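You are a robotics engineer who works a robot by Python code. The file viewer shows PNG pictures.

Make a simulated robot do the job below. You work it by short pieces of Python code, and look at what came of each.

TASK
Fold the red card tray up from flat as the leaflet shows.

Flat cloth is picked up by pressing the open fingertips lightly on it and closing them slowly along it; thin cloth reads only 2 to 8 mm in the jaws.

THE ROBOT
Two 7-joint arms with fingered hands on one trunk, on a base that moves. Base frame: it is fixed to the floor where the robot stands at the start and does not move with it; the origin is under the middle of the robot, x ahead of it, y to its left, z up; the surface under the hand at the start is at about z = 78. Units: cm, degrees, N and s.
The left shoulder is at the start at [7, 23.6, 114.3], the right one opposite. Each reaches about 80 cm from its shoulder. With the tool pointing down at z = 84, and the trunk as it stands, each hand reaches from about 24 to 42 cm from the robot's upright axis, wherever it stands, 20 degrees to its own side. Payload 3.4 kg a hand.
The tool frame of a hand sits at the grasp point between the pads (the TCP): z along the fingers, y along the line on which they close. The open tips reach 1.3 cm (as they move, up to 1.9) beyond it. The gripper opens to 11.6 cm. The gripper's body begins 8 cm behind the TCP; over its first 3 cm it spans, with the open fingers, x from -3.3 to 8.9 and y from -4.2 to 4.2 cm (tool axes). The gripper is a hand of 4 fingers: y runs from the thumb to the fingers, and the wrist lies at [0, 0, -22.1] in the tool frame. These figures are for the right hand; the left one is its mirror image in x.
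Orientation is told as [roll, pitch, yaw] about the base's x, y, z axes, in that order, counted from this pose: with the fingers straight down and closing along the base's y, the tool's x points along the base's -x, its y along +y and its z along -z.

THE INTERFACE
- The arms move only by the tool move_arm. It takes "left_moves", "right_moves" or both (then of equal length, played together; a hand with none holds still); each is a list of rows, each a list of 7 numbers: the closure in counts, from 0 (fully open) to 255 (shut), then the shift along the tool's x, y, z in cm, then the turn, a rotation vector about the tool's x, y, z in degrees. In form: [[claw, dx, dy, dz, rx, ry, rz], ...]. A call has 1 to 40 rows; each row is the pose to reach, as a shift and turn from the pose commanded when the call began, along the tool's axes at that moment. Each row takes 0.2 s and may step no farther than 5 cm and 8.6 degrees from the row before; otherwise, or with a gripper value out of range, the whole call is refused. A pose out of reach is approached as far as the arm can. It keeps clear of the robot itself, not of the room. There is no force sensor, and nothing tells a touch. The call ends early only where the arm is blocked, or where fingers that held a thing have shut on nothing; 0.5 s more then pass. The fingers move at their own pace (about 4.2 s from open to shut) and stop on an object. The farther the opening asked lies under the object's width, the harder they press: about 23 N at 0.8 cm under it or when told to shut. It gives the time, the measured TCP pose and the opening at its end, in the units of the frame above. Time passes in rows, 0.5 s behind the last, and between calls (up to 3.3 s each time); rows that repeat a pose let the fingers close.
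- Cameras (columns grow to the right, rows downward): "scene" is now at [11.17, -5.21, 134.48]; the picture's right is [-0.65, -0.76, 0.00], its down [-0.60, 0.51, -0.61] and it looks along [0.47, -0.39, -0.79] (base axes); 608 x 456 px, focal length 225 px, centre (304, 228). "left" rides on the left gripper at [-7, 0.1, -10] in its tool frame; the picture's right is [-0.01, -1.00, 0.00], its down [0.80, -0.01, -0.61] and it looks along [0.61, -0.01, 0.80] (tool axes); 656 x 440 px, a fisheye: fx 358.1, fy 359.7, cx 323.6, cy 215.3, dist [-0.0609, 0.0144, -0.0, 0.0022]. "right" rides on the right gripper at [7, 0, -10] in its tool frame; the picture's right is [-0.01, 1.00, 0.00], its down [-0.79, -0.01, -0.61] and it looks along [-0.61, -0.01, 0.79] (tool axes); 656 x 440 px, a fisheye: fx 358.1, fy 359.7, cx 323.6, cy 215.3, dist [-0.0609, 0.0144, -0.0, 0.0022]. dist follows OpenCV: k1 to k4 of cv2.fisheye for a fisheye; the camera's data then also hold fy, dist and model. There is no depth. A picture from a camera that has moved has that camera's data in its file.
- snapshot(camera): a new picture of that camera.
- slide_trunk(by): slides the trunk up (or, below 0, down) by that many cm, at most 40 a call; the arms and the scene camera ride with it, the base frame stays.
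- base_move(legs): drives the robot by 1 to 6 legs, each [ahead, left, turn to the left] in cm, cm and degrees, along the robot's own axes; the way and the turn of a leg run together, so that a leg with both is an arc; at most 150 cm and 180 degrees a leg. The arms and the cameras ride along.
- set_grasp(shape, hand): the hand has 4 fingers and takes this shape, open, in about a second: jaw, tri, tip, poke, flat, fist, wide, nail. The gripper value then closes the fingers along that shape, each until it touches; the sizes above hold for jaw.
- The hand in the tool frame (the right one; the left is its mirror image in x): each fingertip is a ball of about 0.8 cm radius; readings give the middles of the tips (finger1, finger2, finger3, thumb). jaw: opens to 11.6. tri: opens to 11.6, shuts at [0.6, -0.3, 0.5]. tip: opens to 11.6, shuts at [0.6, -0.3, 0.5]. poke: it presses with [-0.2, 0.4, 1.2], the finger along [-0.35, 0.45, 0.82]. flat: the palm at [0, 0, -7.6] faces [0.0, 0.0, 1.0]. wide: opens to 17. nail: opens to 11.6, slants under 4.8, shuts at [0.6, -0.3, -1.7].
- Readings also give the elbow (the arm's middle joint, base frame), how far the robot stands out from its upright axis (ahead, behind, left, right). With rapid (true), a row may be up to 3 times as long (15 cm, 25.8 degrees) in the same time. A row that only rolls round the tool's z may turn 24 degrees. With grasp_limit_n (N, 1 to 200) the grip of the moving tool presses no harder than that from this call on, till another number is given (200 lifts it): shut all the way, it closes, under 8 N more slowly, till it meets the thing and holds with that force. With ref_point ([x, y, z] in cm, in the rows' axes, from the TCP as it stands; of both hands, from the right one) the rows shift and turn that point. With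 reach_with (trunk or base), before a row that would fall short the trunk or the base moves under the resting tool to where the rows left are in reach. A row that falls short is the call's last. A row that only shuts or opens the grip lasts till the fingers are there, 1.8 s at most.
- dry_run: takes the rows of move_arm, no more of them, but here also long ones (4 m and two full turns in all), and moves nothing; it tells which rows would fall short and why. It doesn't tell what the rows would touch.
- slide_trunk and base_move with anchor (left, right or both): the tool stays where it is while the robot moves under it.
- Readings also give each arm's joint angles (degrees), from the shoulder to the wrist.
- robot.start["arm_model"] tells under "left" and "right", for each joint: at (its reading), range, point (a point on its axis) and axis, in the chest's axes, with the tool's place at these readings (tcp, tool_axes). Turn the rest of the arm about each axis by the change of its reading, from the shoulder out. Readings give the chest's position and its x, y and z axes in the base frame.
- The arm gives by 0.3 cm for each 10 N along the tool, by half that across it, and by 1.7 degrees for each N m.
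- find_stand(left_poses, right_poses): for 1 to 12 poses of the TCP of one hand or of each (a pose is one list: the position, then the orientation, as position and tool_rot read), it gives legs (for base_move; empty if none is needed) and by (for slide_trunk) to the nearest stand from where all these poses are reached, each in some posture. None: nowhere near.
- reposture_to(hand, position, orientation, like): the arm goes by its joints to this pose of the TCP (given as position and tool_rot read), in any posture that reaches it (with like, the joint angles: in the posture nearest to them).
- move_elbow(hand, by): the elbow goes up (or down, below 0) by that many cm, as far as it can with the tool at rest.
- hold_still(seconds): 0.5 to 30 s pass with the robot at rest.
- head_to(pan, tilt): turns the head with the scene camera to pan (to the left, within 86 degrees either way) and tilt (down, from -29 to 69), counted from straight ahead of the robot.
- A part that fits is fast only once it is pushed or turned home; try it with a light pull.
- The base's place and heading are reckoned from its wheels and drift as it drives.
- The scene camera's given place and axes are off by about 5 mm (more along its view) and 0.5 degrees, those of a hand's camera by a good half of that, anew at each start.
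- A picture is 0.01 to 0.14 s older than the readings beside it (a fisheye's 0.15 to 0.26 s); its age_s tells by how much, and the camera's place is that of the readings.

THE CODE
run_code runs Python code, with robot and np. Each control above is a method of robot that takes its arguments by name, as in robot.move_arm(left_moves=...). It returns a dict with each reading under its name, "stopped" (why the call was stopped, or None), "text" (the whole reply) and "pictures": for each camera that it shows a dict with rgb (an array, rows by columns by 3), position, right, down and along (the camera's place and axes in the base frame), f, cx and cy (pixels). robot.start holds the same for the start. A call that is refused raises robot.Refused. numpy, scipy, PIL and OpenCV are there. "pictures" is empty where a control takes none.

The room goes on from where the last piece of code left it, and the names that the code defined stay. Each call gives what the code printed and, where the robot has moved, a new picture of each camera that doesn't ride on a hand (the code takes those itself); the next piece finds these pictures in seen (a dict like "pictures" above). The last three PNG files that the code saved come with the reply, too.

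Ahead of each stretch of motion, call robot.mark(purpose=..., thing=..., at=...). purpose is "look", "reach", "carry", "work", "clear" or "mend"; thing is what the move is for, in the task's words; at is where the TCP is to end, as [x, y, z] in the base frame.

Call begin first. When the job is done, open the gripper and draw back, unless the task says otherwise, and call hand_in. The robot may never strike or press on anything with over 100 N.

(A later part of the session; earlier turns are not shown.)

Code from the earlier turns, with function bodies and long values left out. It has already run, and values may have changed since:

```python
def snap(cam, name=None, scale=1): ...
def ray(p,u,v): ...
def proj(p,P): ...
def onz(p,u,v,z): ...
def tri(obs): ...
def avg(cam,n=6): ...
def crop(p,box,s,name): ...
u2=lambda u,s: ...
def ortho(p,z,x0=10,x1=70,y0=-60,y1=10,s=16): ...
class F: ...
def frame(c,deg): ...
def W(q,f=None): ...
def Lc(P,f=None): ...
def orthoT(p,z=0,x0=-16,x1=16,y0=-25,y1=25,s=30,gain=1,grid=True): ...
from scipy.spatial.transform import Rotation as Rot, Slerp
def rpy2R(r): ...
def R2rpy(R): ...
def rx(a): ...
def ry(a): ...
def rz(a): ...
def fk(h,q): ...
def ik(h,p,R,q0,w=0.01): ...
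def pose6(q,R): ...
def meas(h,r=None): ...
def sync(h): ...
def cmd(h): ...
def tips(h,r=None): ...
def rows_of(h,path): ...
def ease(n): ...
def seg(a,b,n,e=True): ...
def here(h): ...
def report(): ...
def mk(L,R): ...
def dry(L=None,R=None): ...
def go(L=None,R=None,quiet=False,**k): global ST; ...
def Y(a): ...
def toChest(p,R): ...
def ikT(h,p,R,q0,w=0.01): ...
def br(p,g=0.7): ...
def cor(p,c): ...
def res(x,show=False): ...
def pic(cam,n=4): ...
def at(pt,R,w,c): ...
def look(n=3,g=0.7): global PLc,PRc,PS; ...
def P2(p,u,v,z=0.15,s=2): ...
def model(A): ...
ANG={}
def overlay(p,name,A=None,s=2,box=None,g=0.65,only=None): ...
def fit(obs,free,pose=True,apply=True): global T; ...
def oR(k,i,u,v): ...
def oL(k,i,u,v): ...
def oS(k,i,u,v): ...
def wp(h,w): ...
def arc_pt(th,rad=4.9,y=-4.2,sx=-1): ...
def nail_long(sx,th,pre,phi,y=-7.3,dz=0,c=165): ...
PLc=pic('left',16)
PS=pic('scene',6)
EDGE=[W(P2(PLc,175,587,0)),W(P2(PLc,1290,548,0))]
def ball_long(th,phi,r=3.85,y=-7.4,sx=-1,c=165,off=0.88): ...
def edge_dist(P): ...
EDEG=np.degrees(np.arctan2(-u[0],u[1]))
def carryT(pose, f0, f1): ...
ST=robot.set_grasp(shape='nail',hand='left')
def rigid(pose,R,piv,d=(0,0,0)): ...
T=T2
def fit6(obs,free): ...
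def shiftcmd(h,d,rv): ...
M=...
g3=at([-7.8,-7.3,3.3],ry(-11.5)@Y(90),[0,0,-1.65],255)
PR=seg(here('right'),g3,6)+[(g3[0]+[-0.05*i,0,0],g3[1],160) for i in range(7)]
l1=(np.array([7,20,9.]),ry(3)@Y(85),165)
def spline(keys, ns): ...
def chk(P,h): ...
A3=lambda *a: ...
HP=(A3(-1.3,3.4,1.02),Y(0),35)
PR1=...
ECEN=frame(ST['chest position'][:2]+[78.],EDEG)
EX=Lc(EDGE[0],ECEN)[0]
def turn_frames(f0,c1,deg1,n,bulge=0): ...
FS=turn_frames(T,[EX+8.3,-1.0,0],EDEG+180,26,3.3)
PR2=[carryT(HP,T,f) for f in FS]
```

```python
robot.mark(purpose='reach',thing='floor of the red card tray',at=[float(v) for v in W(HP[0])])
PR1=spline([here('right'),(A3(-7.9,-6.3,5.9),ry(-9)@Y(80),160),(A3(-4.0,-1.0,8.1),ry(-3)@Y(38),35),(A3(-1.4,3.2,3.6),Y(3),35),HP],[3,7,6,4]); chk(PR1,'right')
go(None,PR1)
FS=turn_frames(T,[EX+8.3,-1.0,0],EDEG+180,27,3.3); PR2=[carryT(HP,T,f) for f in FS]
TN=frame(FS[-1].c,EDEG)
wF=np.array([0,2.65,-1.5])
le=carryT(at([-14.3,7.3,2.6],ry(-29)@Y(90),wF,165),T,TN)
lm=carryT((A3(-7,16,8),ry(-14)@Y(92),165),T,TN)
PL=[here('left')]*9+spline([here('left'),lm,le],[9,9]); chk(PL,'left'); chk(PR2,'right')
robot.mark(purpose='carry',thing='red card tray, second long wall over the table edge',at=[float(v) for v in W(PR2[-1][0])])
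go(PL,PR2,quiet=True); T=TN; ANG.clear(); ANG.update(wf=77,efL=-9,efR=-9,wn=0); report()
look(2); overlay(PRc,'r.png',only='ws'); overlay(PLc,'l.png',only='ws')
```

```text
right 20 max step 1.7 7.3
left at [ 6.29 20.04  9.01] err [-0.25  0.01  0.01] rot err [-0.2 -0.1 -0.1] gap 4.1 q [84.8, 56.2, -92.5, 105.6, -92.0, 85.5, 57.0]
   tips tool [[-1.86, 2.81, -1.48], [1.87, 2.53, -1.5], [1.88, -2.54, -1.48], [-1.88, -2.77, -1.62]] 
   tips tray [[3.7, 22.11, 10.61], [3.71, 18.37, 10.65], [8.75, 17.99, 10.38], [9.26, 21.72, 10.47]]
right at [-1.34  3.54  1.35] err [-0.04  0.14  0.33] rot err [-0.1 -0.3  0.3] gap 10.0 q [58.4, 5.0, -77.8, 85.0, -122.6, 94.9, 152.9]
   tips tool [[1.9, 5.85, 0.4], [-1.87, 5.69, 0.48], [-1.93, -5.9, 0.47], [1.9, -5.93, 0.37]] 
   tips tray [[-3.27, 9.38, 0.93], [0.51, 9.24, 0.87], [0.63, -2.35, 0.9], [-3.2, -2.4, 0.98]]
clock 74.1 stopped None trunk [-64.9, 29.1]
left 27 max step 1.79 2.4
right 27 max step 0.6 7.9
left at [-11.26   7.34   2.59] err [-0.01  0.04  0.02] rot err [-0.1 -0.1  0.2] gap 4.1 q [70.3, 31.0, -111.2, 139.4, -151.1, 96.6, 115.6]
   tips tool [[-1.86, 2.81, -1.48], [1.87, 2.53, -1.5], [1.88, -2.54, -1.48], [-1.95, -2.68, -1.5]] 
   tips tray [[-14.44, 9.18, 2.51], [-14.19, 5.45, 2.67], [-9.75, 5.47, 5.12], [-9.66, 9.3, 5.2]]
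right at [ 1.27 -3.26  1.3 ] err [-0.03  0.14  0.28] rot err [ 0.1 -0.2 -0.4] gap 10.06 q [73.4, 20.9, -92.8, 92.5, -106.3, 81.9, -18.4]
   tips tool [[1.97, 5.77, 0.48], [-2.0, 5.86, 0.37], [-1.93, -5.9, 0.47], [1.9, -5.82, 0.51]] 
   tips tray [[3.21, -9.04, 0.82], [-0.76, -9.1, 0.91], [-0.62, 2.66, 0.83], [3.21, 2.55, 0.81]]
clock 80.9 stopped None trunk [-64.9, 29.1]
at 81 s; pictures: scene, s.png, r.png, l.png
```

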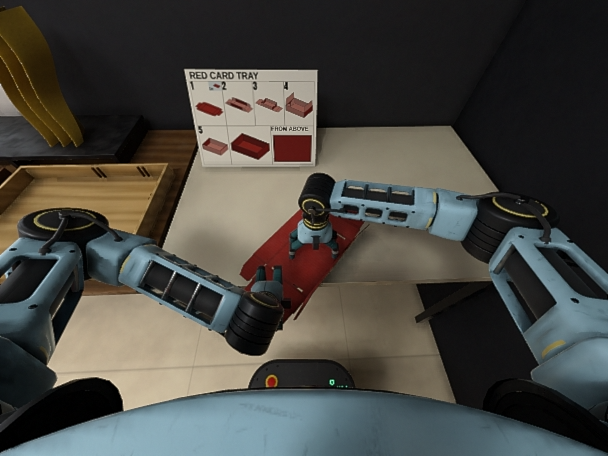

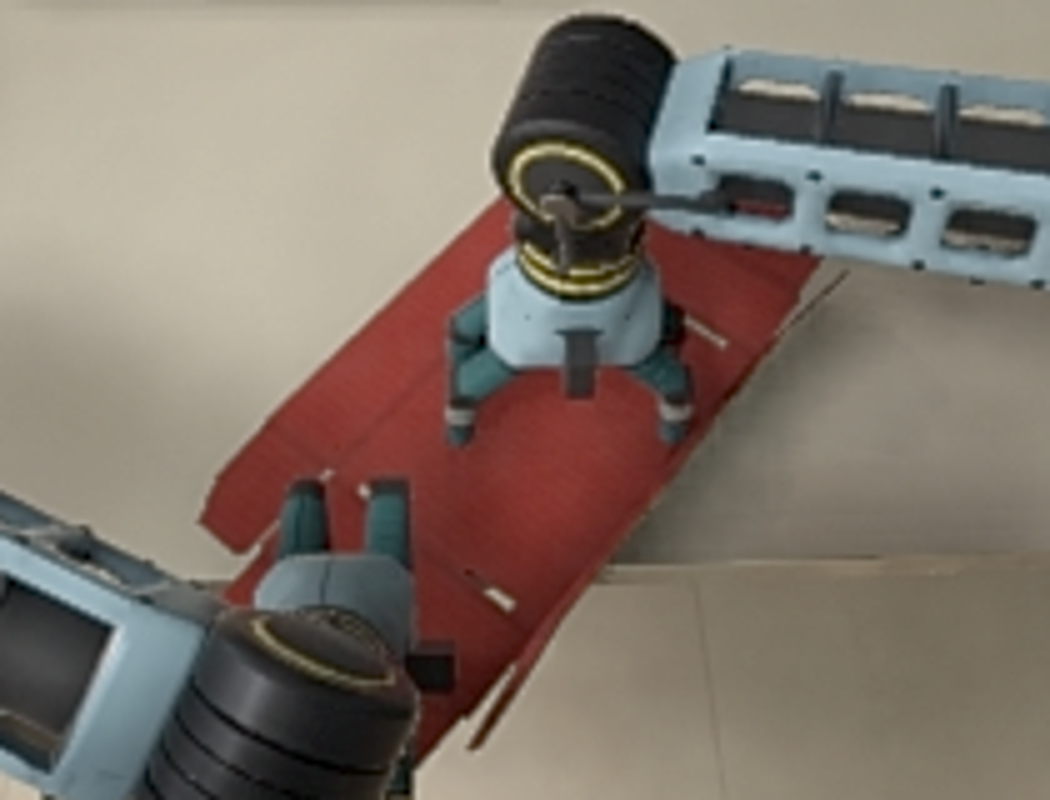

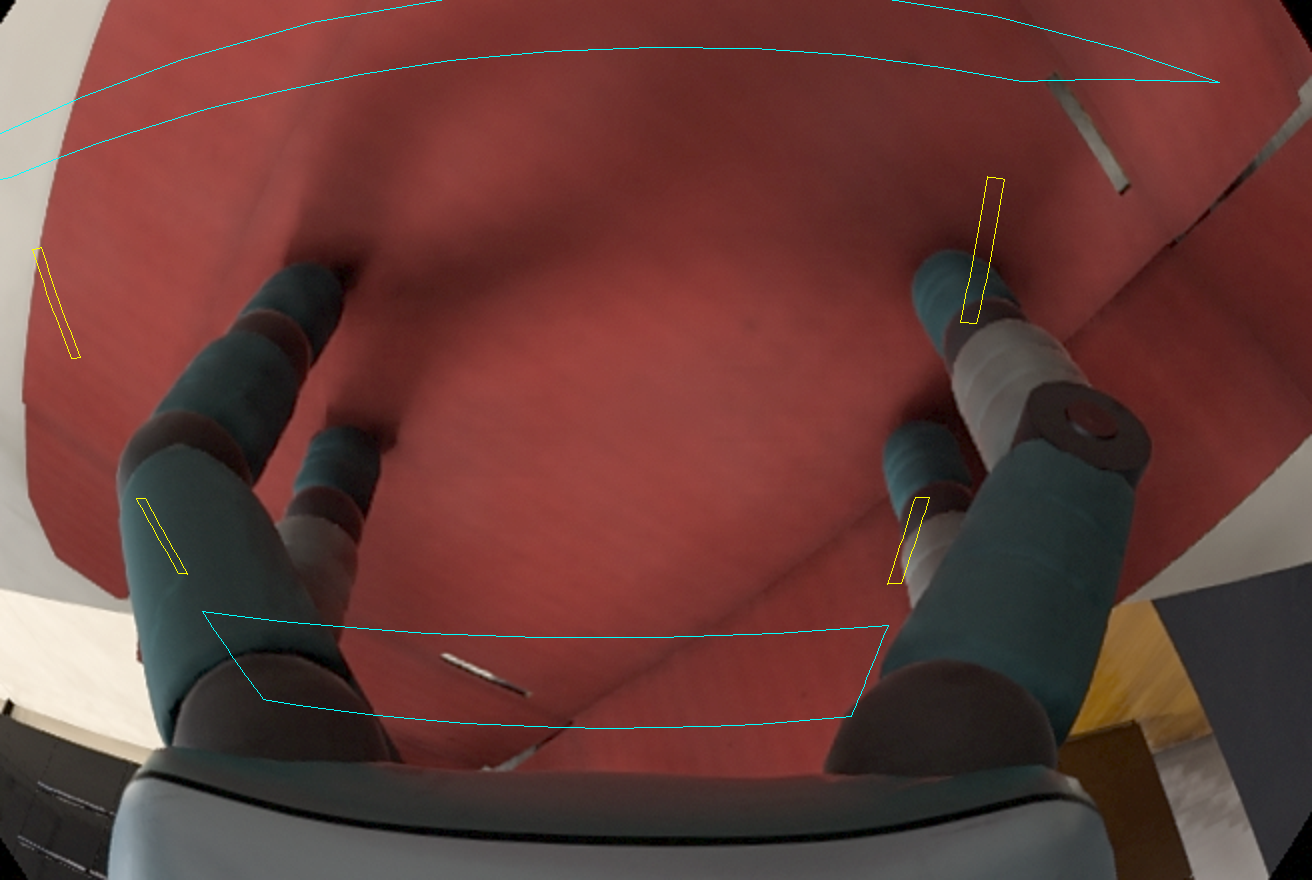

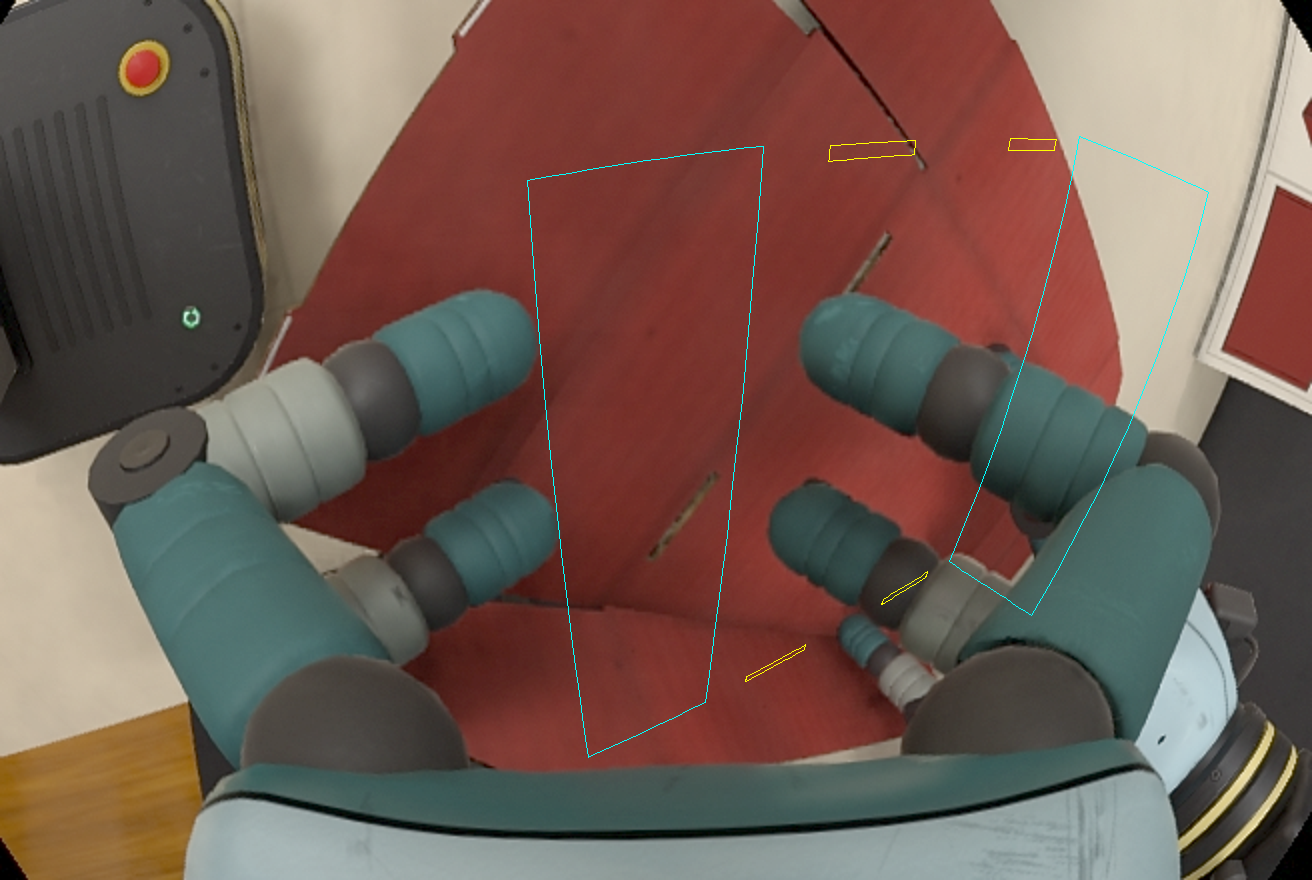

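```python
T=frame(W([0.5,-1,0]),EDEG+51); ANG.clear(); ANG.update(wn=77,enL=-9,enR=-9,wf=0)
fit([oR('snR','c',1089,133),oR('snL','c',486,675),oR('wf',1,22,402),oL('snL','c',684,517),oL('wf',1,1016,41),oS('wf',1,266,416)],[])
print(Lc(T.c,ECEN)-[EX,0,0],T.deg-EDEG); report()
overlay(PS,'s.png',s=5,box=(200,170,410,330)); overlay(PRc,'r.png')
print('edge check',[round(float(edge_dist(W(P2(PRc,u,v,0)))),2) for u,v in[(5,590),(125,613),(1150,602),(1305,563)]])
for d in (3.6,5,8):
  f=frame(W([EX+d,-1,0],ECEN),EDEG)
  for z,ph in ((2,29),(-1.3,30),(3,25)):
    p,R,_=carryT(at([-13.8 if z<3 else -11,7.3,z],ry(-ph)@Y(90),wF,165),T,f); q,e=ikT('left',p,R,ST['left_joint angles'],0.003); print(d,z,q.round(),round(e,2))
```

```text
pose [-0.85 -1.59 -1.34] {} res [ 1.  -0.2  0.3 -1.1  0.9 -1.8 -3.4 -1.9 -6.2 -2.2  0.1  0.4]
[ 9.49879017 -3.66337663  0.        ] 49.66207966239698
left at [-0.44 15.97  2.59] err [0.02 0.03 0.02] rot err [-0.1  0.   0.2] gap 4.1 q [70.3, 31.0, -111.2, 139.4, -151.1, 96.6, 115.6]
   tips tool [[-1.86, 2.81, -1.48], [1.87, 2.53, -1.5], [1.88, -2.54, -1.48], [-1.95, -2.68, -1.5]] 
   tips tray [[-1.1, 19.59, 2.51], [-3.78, 16.99, 2.67], [-0.89, 13.61, 5.12], [2.09, 16.02, 5.2]]
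right at [-0.41 -0.44  1.3 ] err [0.09 0.12 0.28] rot err [-0.1 -0.2 -0.4] gap 10.06 q [73.4, 20.9, -92.8, 92.5, -106.3, 81.9, -18.4]
   tips tool [[1.97, 5.77, 0.48], [-2.0, 5.86, 0.37], [-1.93, -5.9, 0.47], [1.9, -5.82, 0.51]] 
   tips tray [[-3.56, -5.66, 0.82], [-6.18, -2.67, 0.91], [2.88, 4.83, 0.83], [5.28, 1.85, 0.81]]
clock 80.9 stopped None trunk [-64.9, 29.1]
edge check [0.15, 0.24, 0.3, 0.56]
3.6 2 [  67.   26. -115.  141. -154.  102.  122.] 0.38
3.6 -1.3 [  64.   26. -120.  137. -161.   99.  123.] 0.0
3.6 3 [  70.   31. -109.  140. -146.   96.  115.] 0.0
5 2 [  68.   28. -114.  141. -154.  100.  119.] 0.0
5 -1.3 [  65.   27. -118.  136. -160.   97.  120.] 0.0
5 3 [  71.   32. -108.  138. -145.   94.  113.] 0.0
8 2 [  70.   31. -112.  138. -152.   95.  115.] 0.0
8 -1.3 [  67.   29. -116.  133. -158.   93.  117.] 0.0
8 3 [  73.   34. -106.  134. -143.   90.  108.] 0.0
at 81 s; pictures: s.png, r.png
```

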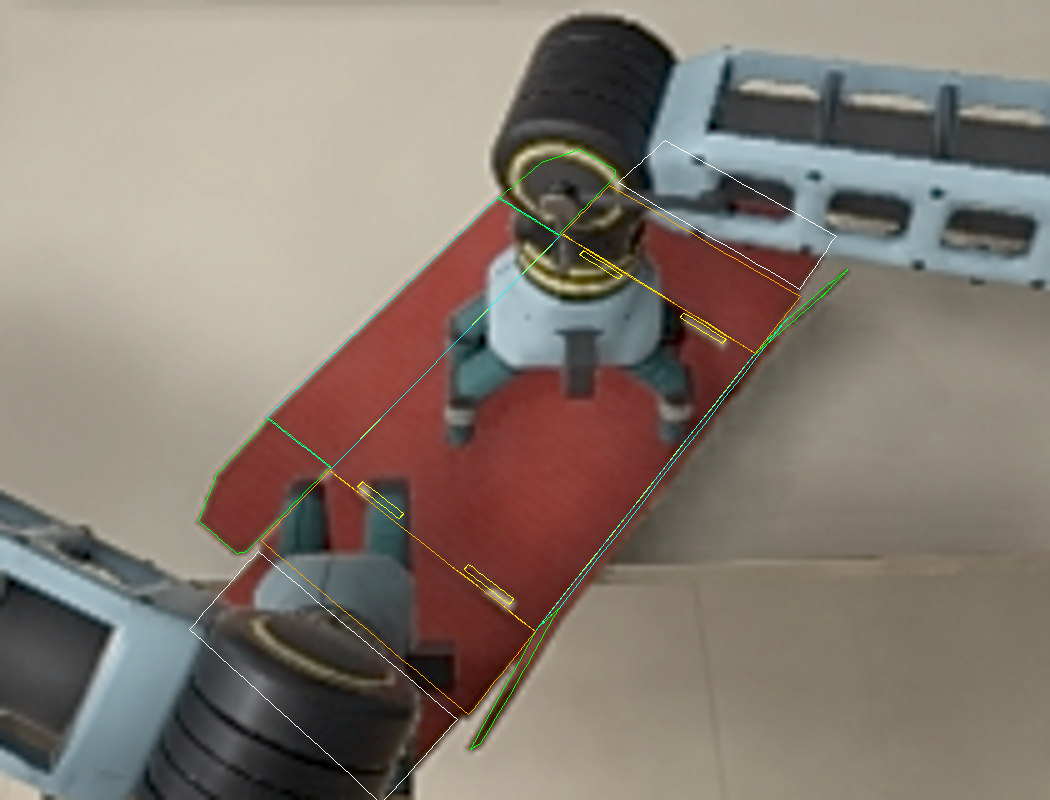

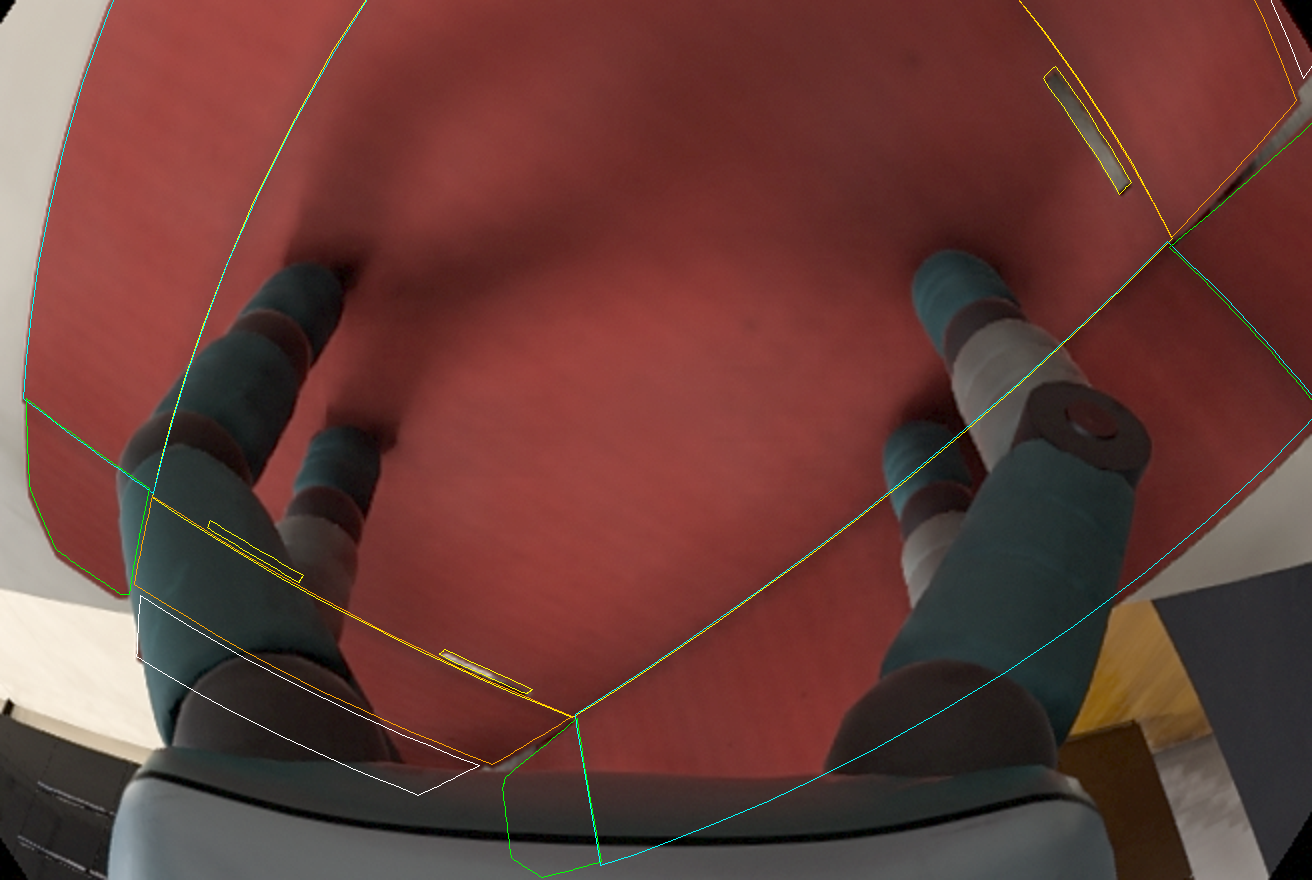

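```python
EX+=0.25; EDGE=[W([EX,20,0],ECEN),W([EX,-20,0],ECEN)]
g=at([-7.8,1.5,3.3],ry(-12)@Y(90),[0,0,-1.65],255)
robot.mark(purpose='mend',thing='upright long wall of the red card tray',at=[float(v) for v in W(g[0])])
h=here('right')
PR1=spline([h,(A3(-0.5,-0.3,5.6),Y(126),35),(A3(-4.6,0.6,7.6),ry(-5)@Y(106),120),(A3(-7.9,1.4,4.8),ry(-11)@Y(92),170),(g[0],g[1],190)],[4,4,4,3])+[g]
chk(PR1,'right'); go(None,PR1,grasp_limit_n=15)
PRc=pic('right',1); overlay(PRc,'a.png',only='ws')
FS=turn_frames(T,[EX+3.7,-1.0,0],EDEG+180,22,3.0)
gl=(g[0]+[0,0,0.2],g[1],255)
PR2=[carryT(gl,T,f) for f in FS]; PR2[-1]=carryT(g,T,FS[-1]); chk(PR2,'right')
TN=frame(FS[-1].c,EDEG)
le=carryT(at([-14.2,7.3,1.9],ry(-28)@Y(90),wF,165),T,TN)
PL=[here('left')]*12+seg(here('left'),le,10)
dry(PL,PR2)
```

```text
right 16 max step 1.46 6.3
left at [-0.44 15.92  2.55] err [ 0.03 -0.02 -0.02] rot err [ 0.1 -0.   0.1] gap 4.1 q [70.3, 31.0, -111.2, 139.4, -151.1, 96.6, 115.6]
   tips tool [[-1.86, 2.81, -1.48], [1.87, 2.53, -1.5], [1.88, -2.54, -1.48], [-1.95, -2.68, -1.5]] 
   tips tray [[-1.08, 19.54, 2.49], [-3.77, 16.94, 2.64], [-0.89, 13.55, 5.07], [2.09, 15.95, 5.16]]
right at [-7.4   1.61  1.63] err [ 0.05  0.11 -0.06] rot err [-0.3  0.4  0.4] gap 0.01 q [65.6, 41.9, -90.5, 121.2, -120.3, 75.0, 29.4]
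   tips tool [[1.92, 0.64, -1.86], [-1.86, 0.65, -1.81], [-1.93, -0.51, -1.98], [1.89, -0.6, -1.92]] 
   tips tray [[-8.39, -0.31, 3.33], [-8.42, 3.47, 3.26], [-7.32, 3.55, 3.66], [-7.19, -0.27, 3.64]]
clock 86.3 stopped None trunk [-64.9, 29.1]
right 22 max step 0.9 7.4
every row is in reach
left fingertips at the last pose, as now bent (base frame): [[22.0, -10.7, 79.9], [20.8, -14.3, 79.9], [25.1, -15.8, 82.4], [26.5, -12.3, 82.4]]
right fingertips at the last pose, as now bent (base frame): [[40.5, -26.5, 81.4], [39.2, -30.0, 81.4], [38.1, -29.6, 81.6], [39.3, -26.1, 81.6]]
at 86 s; pictures: scene, a.png
```

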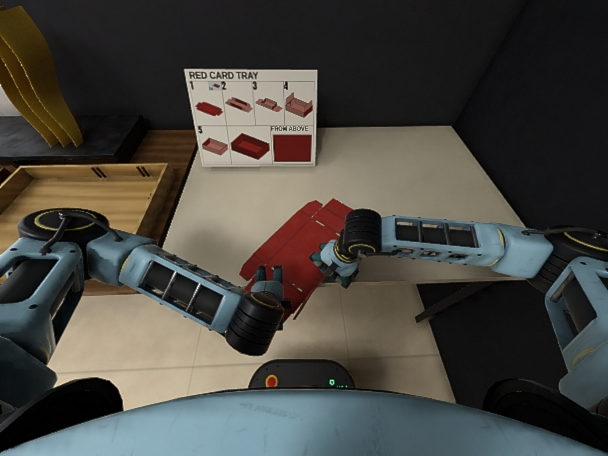

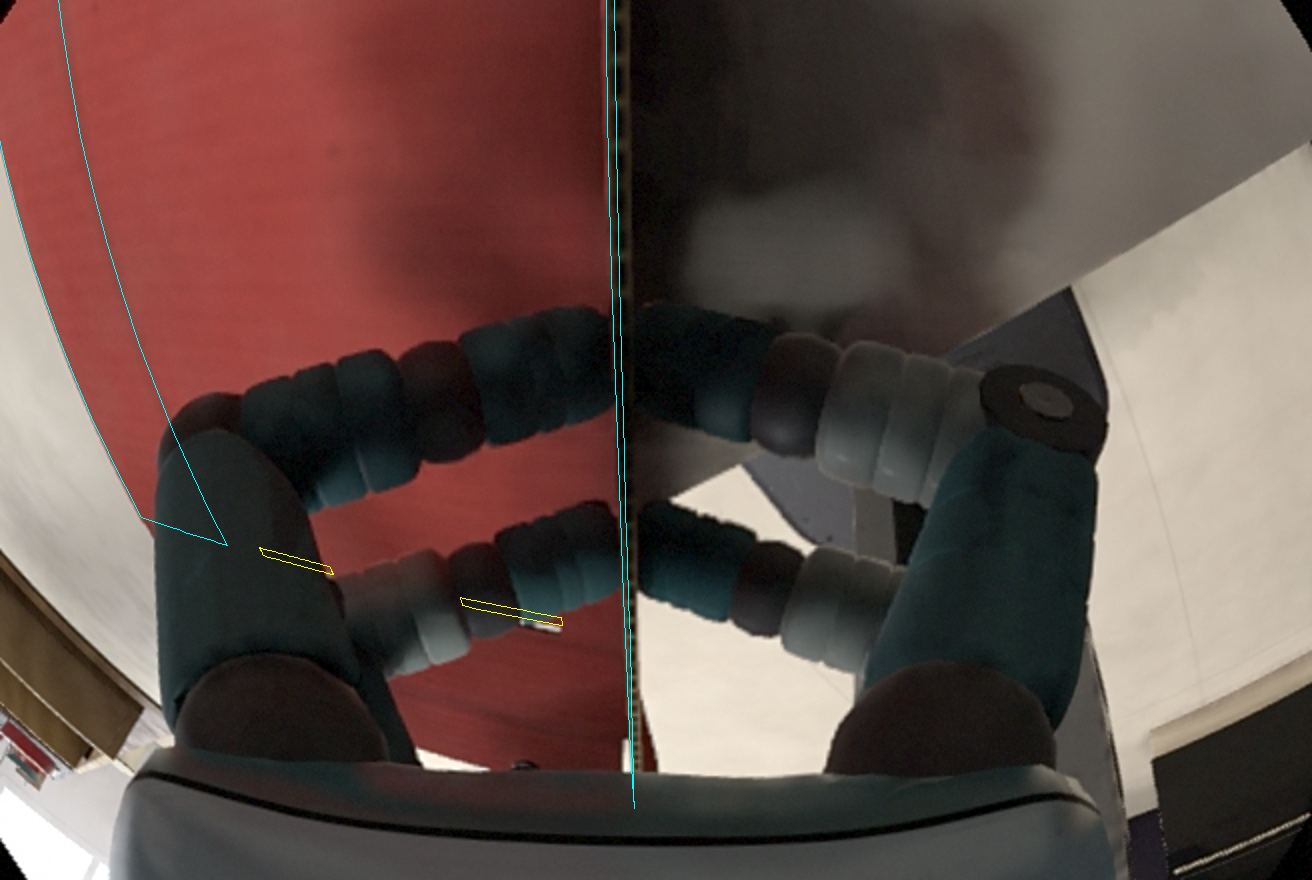

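```python
robot.mark(purpose='carry',thing='red card tray, second long wall over the table edge',at=[float(v) for v in W(PR2[-1][0])])
go(PL,PR2,quiet=True); T=TN; ANG.clear(); ANG.update(wf=77,efL=-9,efR=-9,wn=0); report()
look(2); overlay(PRc,'r.png',only='ws'); overlay(PLc,'l.png',only='ws'); overlay(PS,'s.png',s=5,box=(200,190,410,350))
```

```text
left at [-10.83   7.33   1.99] err [0.32 0.03 0.17] rot err [-0.1  0.1  0. ] gap 4.1 q [73.6, 24.9, -119.0, 142.3, -150.4, 98.5, 126.2]
   tips tool [[-1.86, 2.81, -1.48], [1.87, 2.53, -1.5], [1.88, -2.54, -1.48], [-1.95, -2.68, -1.5]] 
   tips tray [[-14.01, 9.19, 1.98], [-13.77, 5.46, 2.14], [-9.28, 5.46, 4.49], [-9.17, 9.29, 4.57]]
right at [ 7.38 -1.36  1.62] err [-0.08  0.14 -0.07] rot err [-0.1 -0.1  0. ] gap 0.01 q [75.6, 10.2, -93.2, 70.7, -91.5, 86.1, -121.2]
   tips tool [[1.92, 0.64, -1.86], [-1.86, 0.65, -1.81], [-1.93, -0.51, -1.98], [1.89, -0.6, -1.92]] 
   tips tray [[8.39, 0.56, 3.3], [8.39, -3.22, 3.26], [7.29, -3.29, 3.67], [7.19, 0.53, 3.62]]
clock 91.3 stopped None trunk [-64.9, 29.1]
at 91 s; pictures: scene, r.png, l.png, s.png
```

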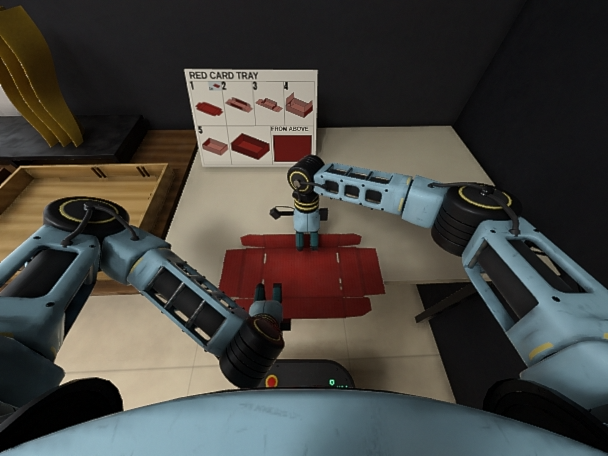

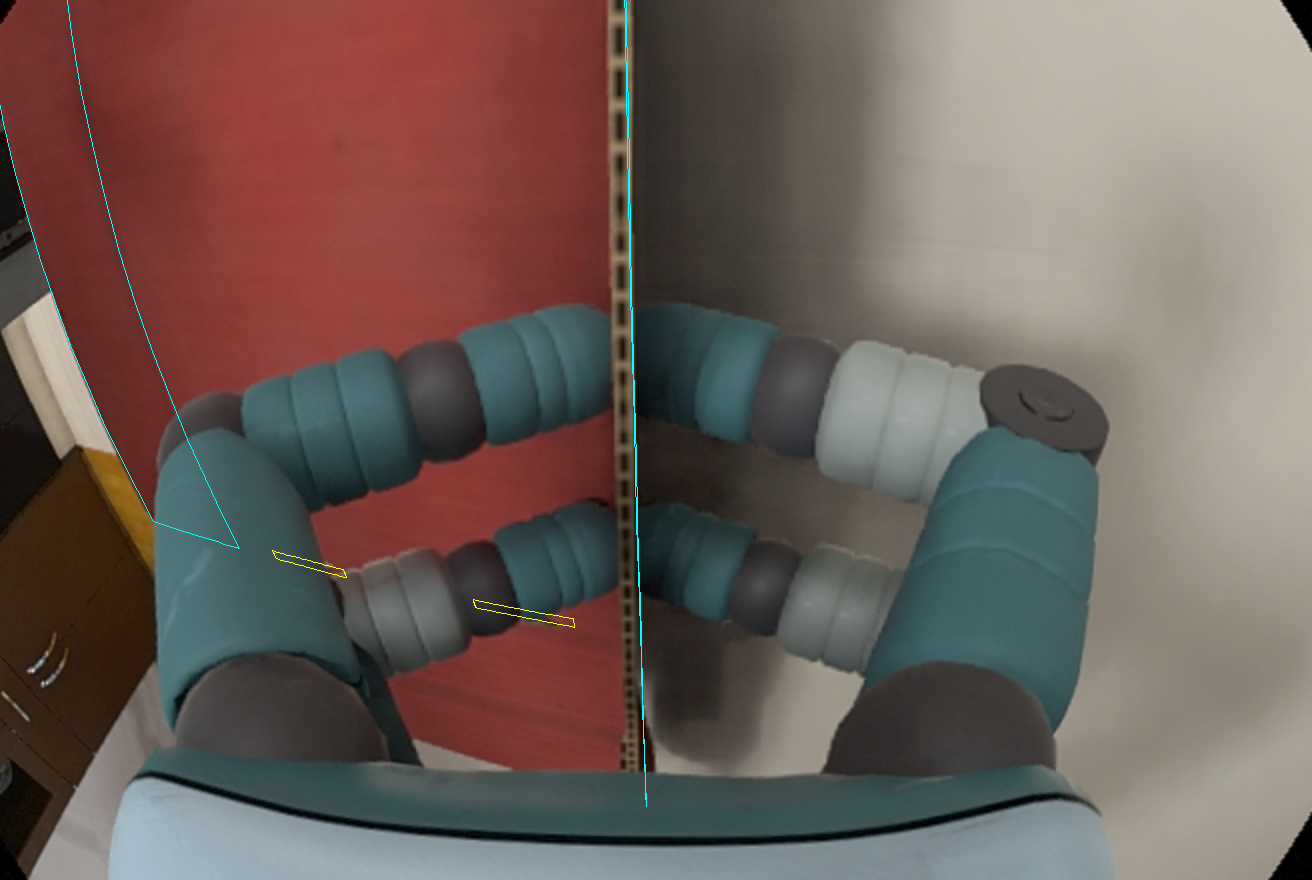

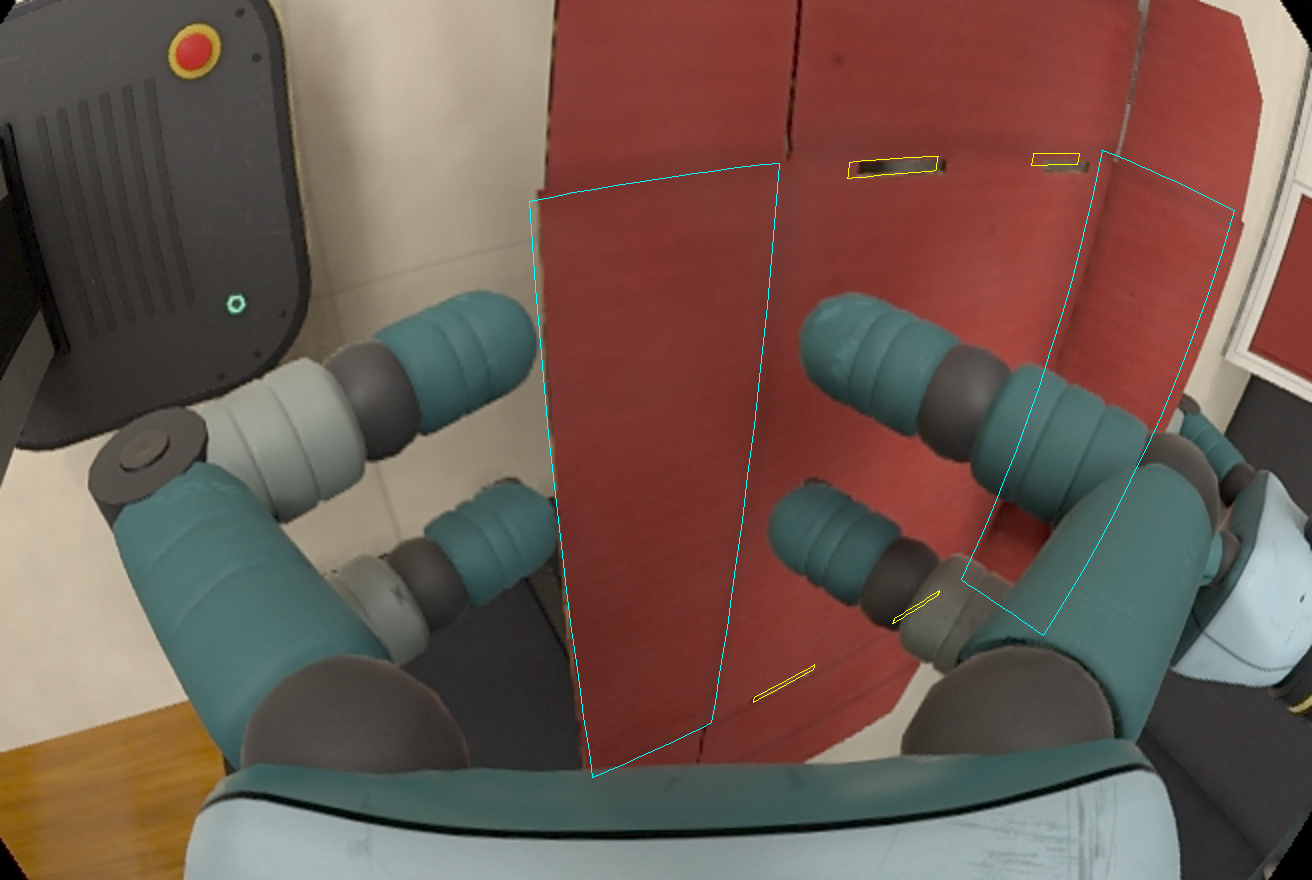

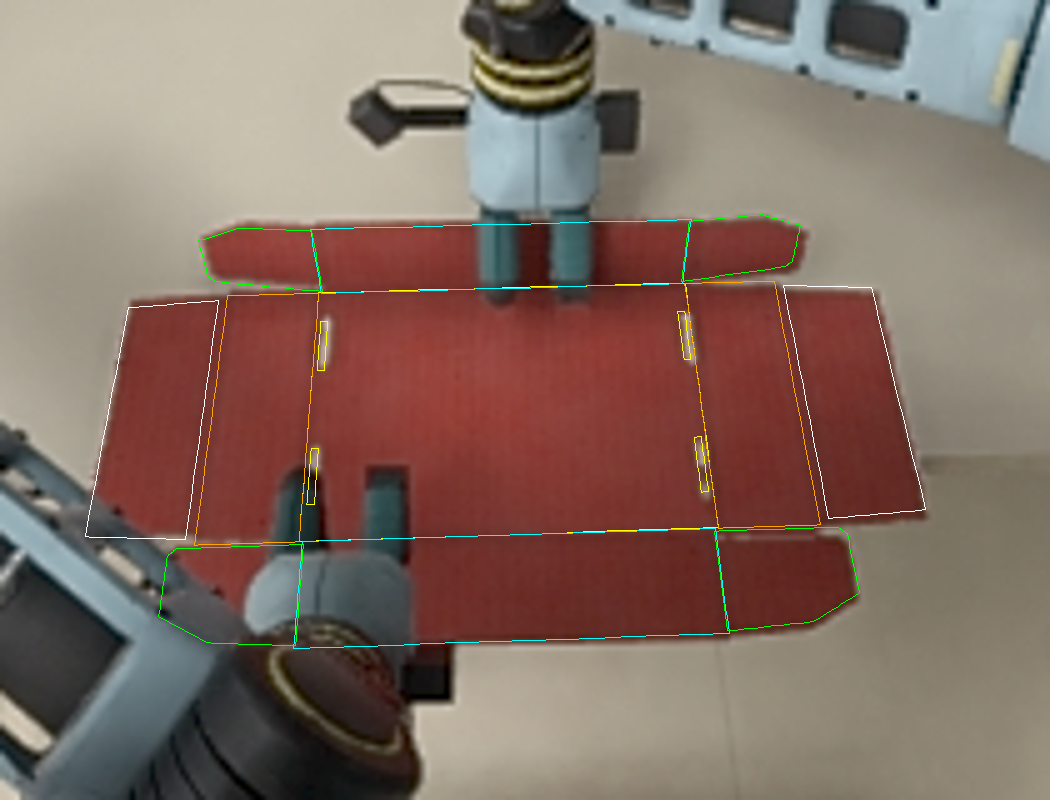

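```python
fit([oL('snL','c',902,167),oL('sfL','c',1067,167),oL('wn',1,537,190),oL('wf',1,1245,223),oL('wn',(1,2),582,760),(PS,'iR',2,200+928/5-.5,190+518/5-.5),(PS,'iL',1,200+131/5-.5,190+301/5-.5),(PS,'sfR','c',200+687/5-.5,190+338/5-.5)],['wn','wf'])
print('centre to edge',edge_dist(T.c),T.deg-EDEG)
HPR=(A3(1.0,-3.4,0.7),Y(180),35)
robot.mark(purpose='reach',thing='floor and near long wall of the red card tray',at=[float(v) for v in W(HPR[0])])
h=here('right'); ho=(h[0],h[1],165)
PR=[(h[0]+[0,0,0.01*i],h[1],165) for i in (1,2,3)]+spline([ho,(A3(8.0,-1.6,5.6),ry(9)@Y(264),165),(A3(4.6,-2.5,8.0),ry(3)@Y(220),35),(A3(1.1,-3.3,3.8),Y(183),35),HPR],[3,7,7,4])
PL=[here('left')]*16+[at([x,7.4,z],ry(-f)@Y(90),wF,165) for x,z,f in [(-13.8,1.4,28),(-13.6,0.6,28.5),(-13.4,-0.4,29.5),(-13.0,-1.2,30),(-12.3,-1.45,30),(-11.6,-1.4,30),(-11.2,-1.3,30)]]
chk(PR,'right'); go(PL,PR); look(2); overlay(PRc,'r.png',only='ws'); overlay(PLc,'l.png',only='ws'); overlay(PS,'s.png',s=5,box=(200,170,410,330))
```

```text
pose [-0.   -0.16 -1.27] {'wn': -2.7, 'wf': 80.1} res [-0.1  1.1 -4.  -0.3  0.2 -0.5 -6.1 -1.1  0.4  0.1  0.2  0.9 -0.1  0.4
  0.2]
centre to edge 3.697038560654221 -1.2685190252693133
right 24 max step 1.54 7.4
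left at [-7.76  7.41 -1.15] err [0.39 0.01 0.12] rot err [-0.1 -0.1 -0.1] gap 4.1 q [73.6, 26.8, -122.7, 135.4, -156.2, 90.7, 122.6]
   tips tool [[-1.86, 2.81, -1.48], [1.87, 2.53, -1.5], [1.88, -2.54, -1.48], [-1.95, -2.68, -1.5]] 
   tips tray [[-10.93, 9.28, -1.28], [-10.71, 5.55, -1.12], [-6.31, 5.54, 1.41], [-6.19, 9.37, 1.49]]
right at [ 1.05 -3.3   1.28] err [0.05 0.1  0.58] rot err [ 0.1 -0.1  0.4] gap 10.08 q [73.7, 24.6, -95.6, 103.9, -107.6, 81.6, -9.8]
   tips tool [[1.84, 5.92, 0.47], [-1.93, 5.9, 0.38], [-1.84, -5.78, 0.51], [1.77, -5.82, 0.55]] 
   tips tray [[2.93, -9.21, 0.8], [-0.84, -9.21, 0.89], [-0.83, 2.47, 0.78], [2.78, 2.53, 0.74]]
clock 97.8 stopped None trunk [-64.9, 29.1]
at 98 s; pictures: scene, r.png, l.png, s.png
```

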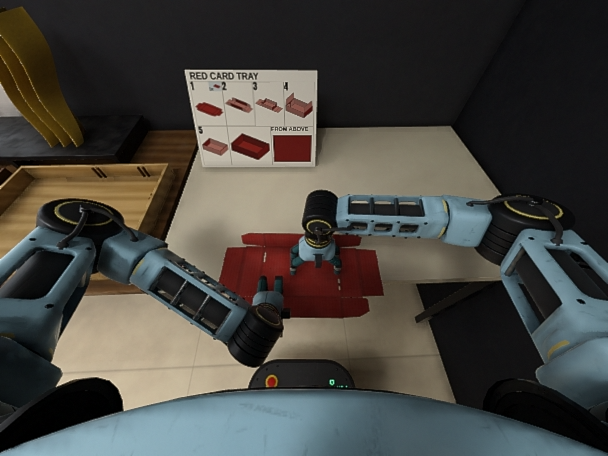

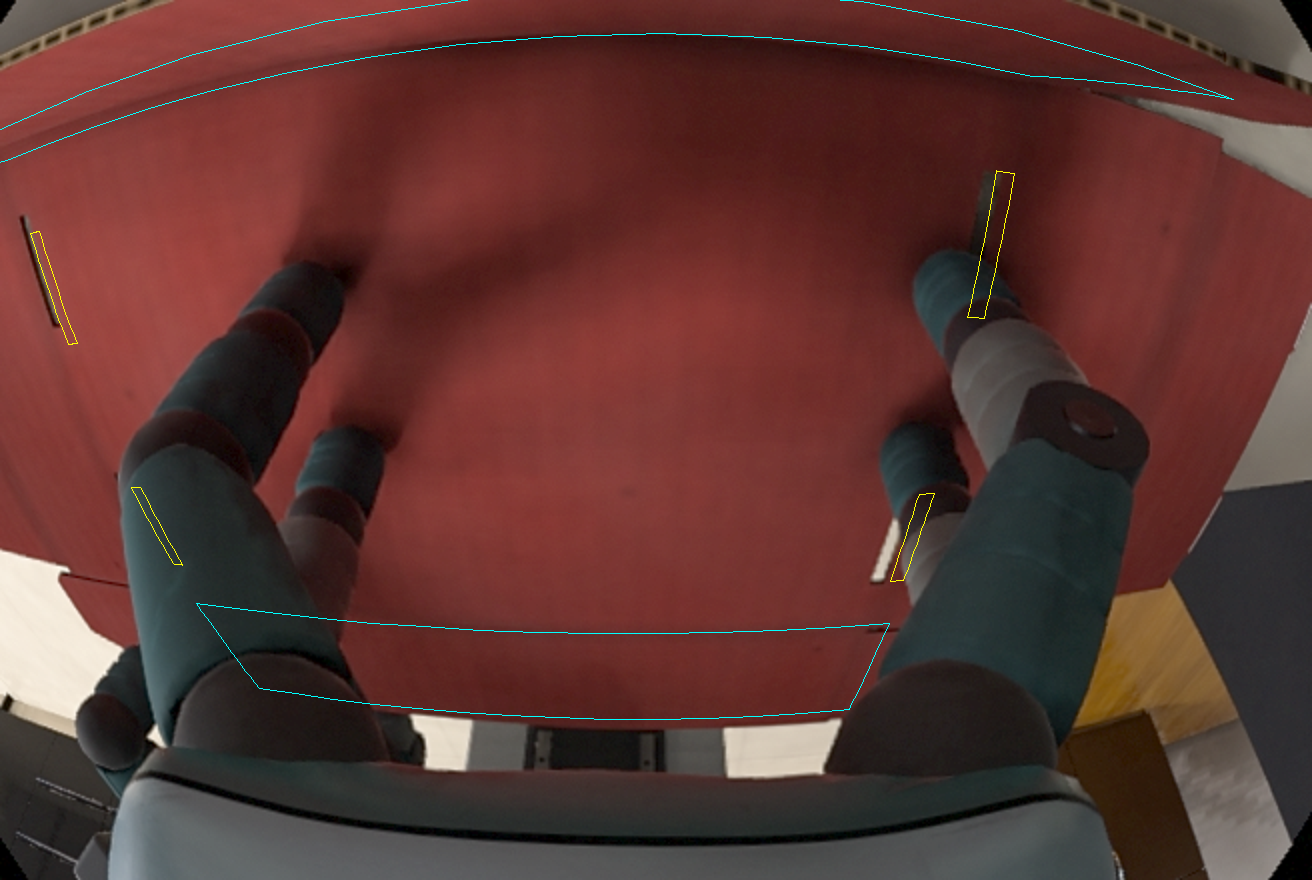

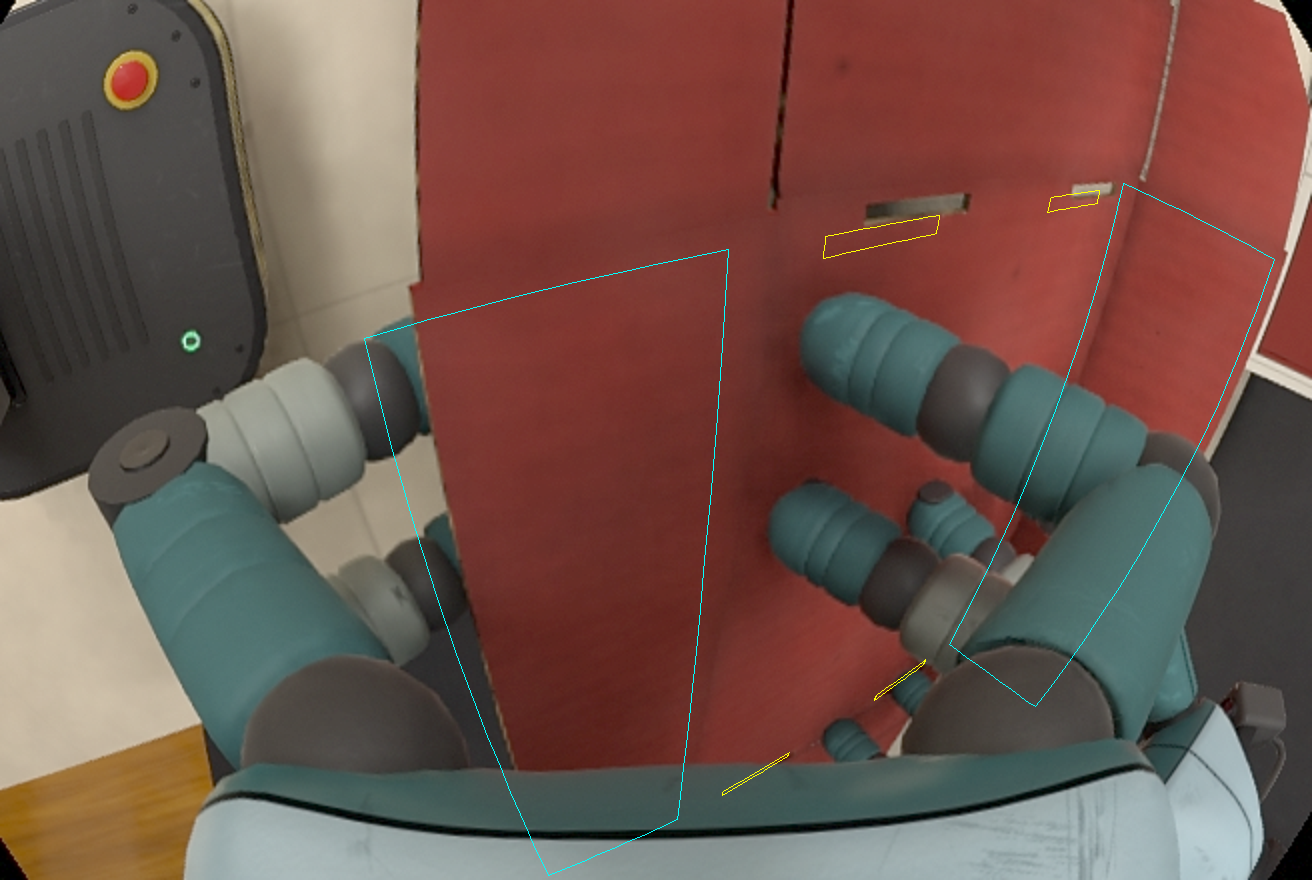

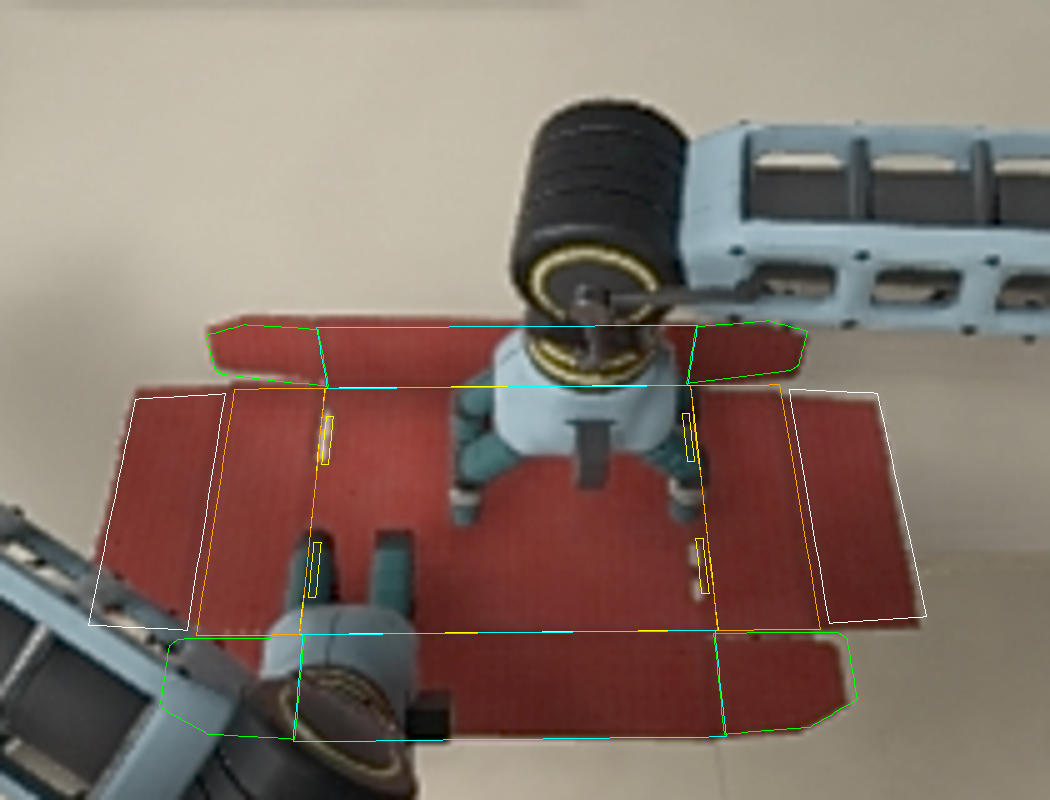

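```python
fit([oL('snL','c',916,208),oL('sfL','c',1092,190),oL('wn',1,409,286),oL('wf',1,1287,252),oR('sfL','c',41,271),oR('snR',1,870,583),oS('iR',2,920,627),oS('iL',1,136,389),oS('iR',1,876,402),oR('wn',(1,2),650,730)],['wn','wf'])
print('centre to edge',edge_dist(T.c),T.deg-EDEG)
shiftcmd('left',[0.35,0,0.14],[0,0,0])
robot.mark(purpose='work',thing='second long wall of the red card tray',at=[float(v) for v in W(ball_long(145,5,y=7.3)[0])])
K_=[(3,4.0,30),(12,4.05,28),(23,4.15,24),(35,4.25,20),(48,4.35,16),(61,4.45,12),(74,4.5,9),(87,4.55,7),(100,4.45,6),(112,4.3,6),(123,4.1,5),(133,3.95,5),(141,3.85,5),(145,3.85,5)]
go([ball_long(t,f,r=r,y=7.2) for t,r,f in K_]); look(2); ANG['wn']=142
overlay(PRc,'r.png',only='ws'); overlay(PLc,'l.png',only='ws')
```

```text
pose [ 0.26  0.36 -1.69] {'wn': 2.9, 'wf': 78.5} res [-2.5 -1.  -2.7  0.2  0.1 -0.1 -4.1  0.2 -0.3 -0.6  0.5  0.1 -0.5 -0.7
 -0.  -0.7 -0.2 -0.7  0. ]
centre to edge 3.969512592913294 -2.9581011867783644
left at [-1.9   7.12  1.85] err [-0.17 -0.08  0.08] rot err [-0.  -0.2 -0.3] gap 4.04 q [83.4, 34.3, -107.2, 119.1, -110.6, 74.5, 87.8]
   tips tool [[-1.91, 2.59, -1.6], [1.9, 2.59, -1.56], [1.88, -2.54, -1.48], [-1.95, -2.68, -1.5]] 
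   tips tray [[-4.61, 9.04, 3.21], [-4.63, 5.23, 3.17], [0.49, 5.23, 3.55], [0.64, 9.05, 3.59]]
right at [ 0.94 -3.65  1.29] err [0.09 0.09 0.59] rot err [ 0.  -0.3 -0.1] gap 10.18 q [73.7, 24.5, -95.7, 103.7, -107.8, 81.5, -9.4]
   tips tool [[1.96, 5.79, 0.48], [-1.9, 5.81, 0.53], [-1.84, -5.78, 0.51], [1.77, -5.82, 0.55]] 
   tips tray [[3.06, -9.39, 0.82], [-0.79, -9.51, 0.75], [-1.06, 2.07, 0.77], [2.55, 2.21, 0.75]]
clock 101.1 stopped None trunk [-64.9, 29.1]
at 101 s; pictures: scene, s.png, r.png, l.png
```

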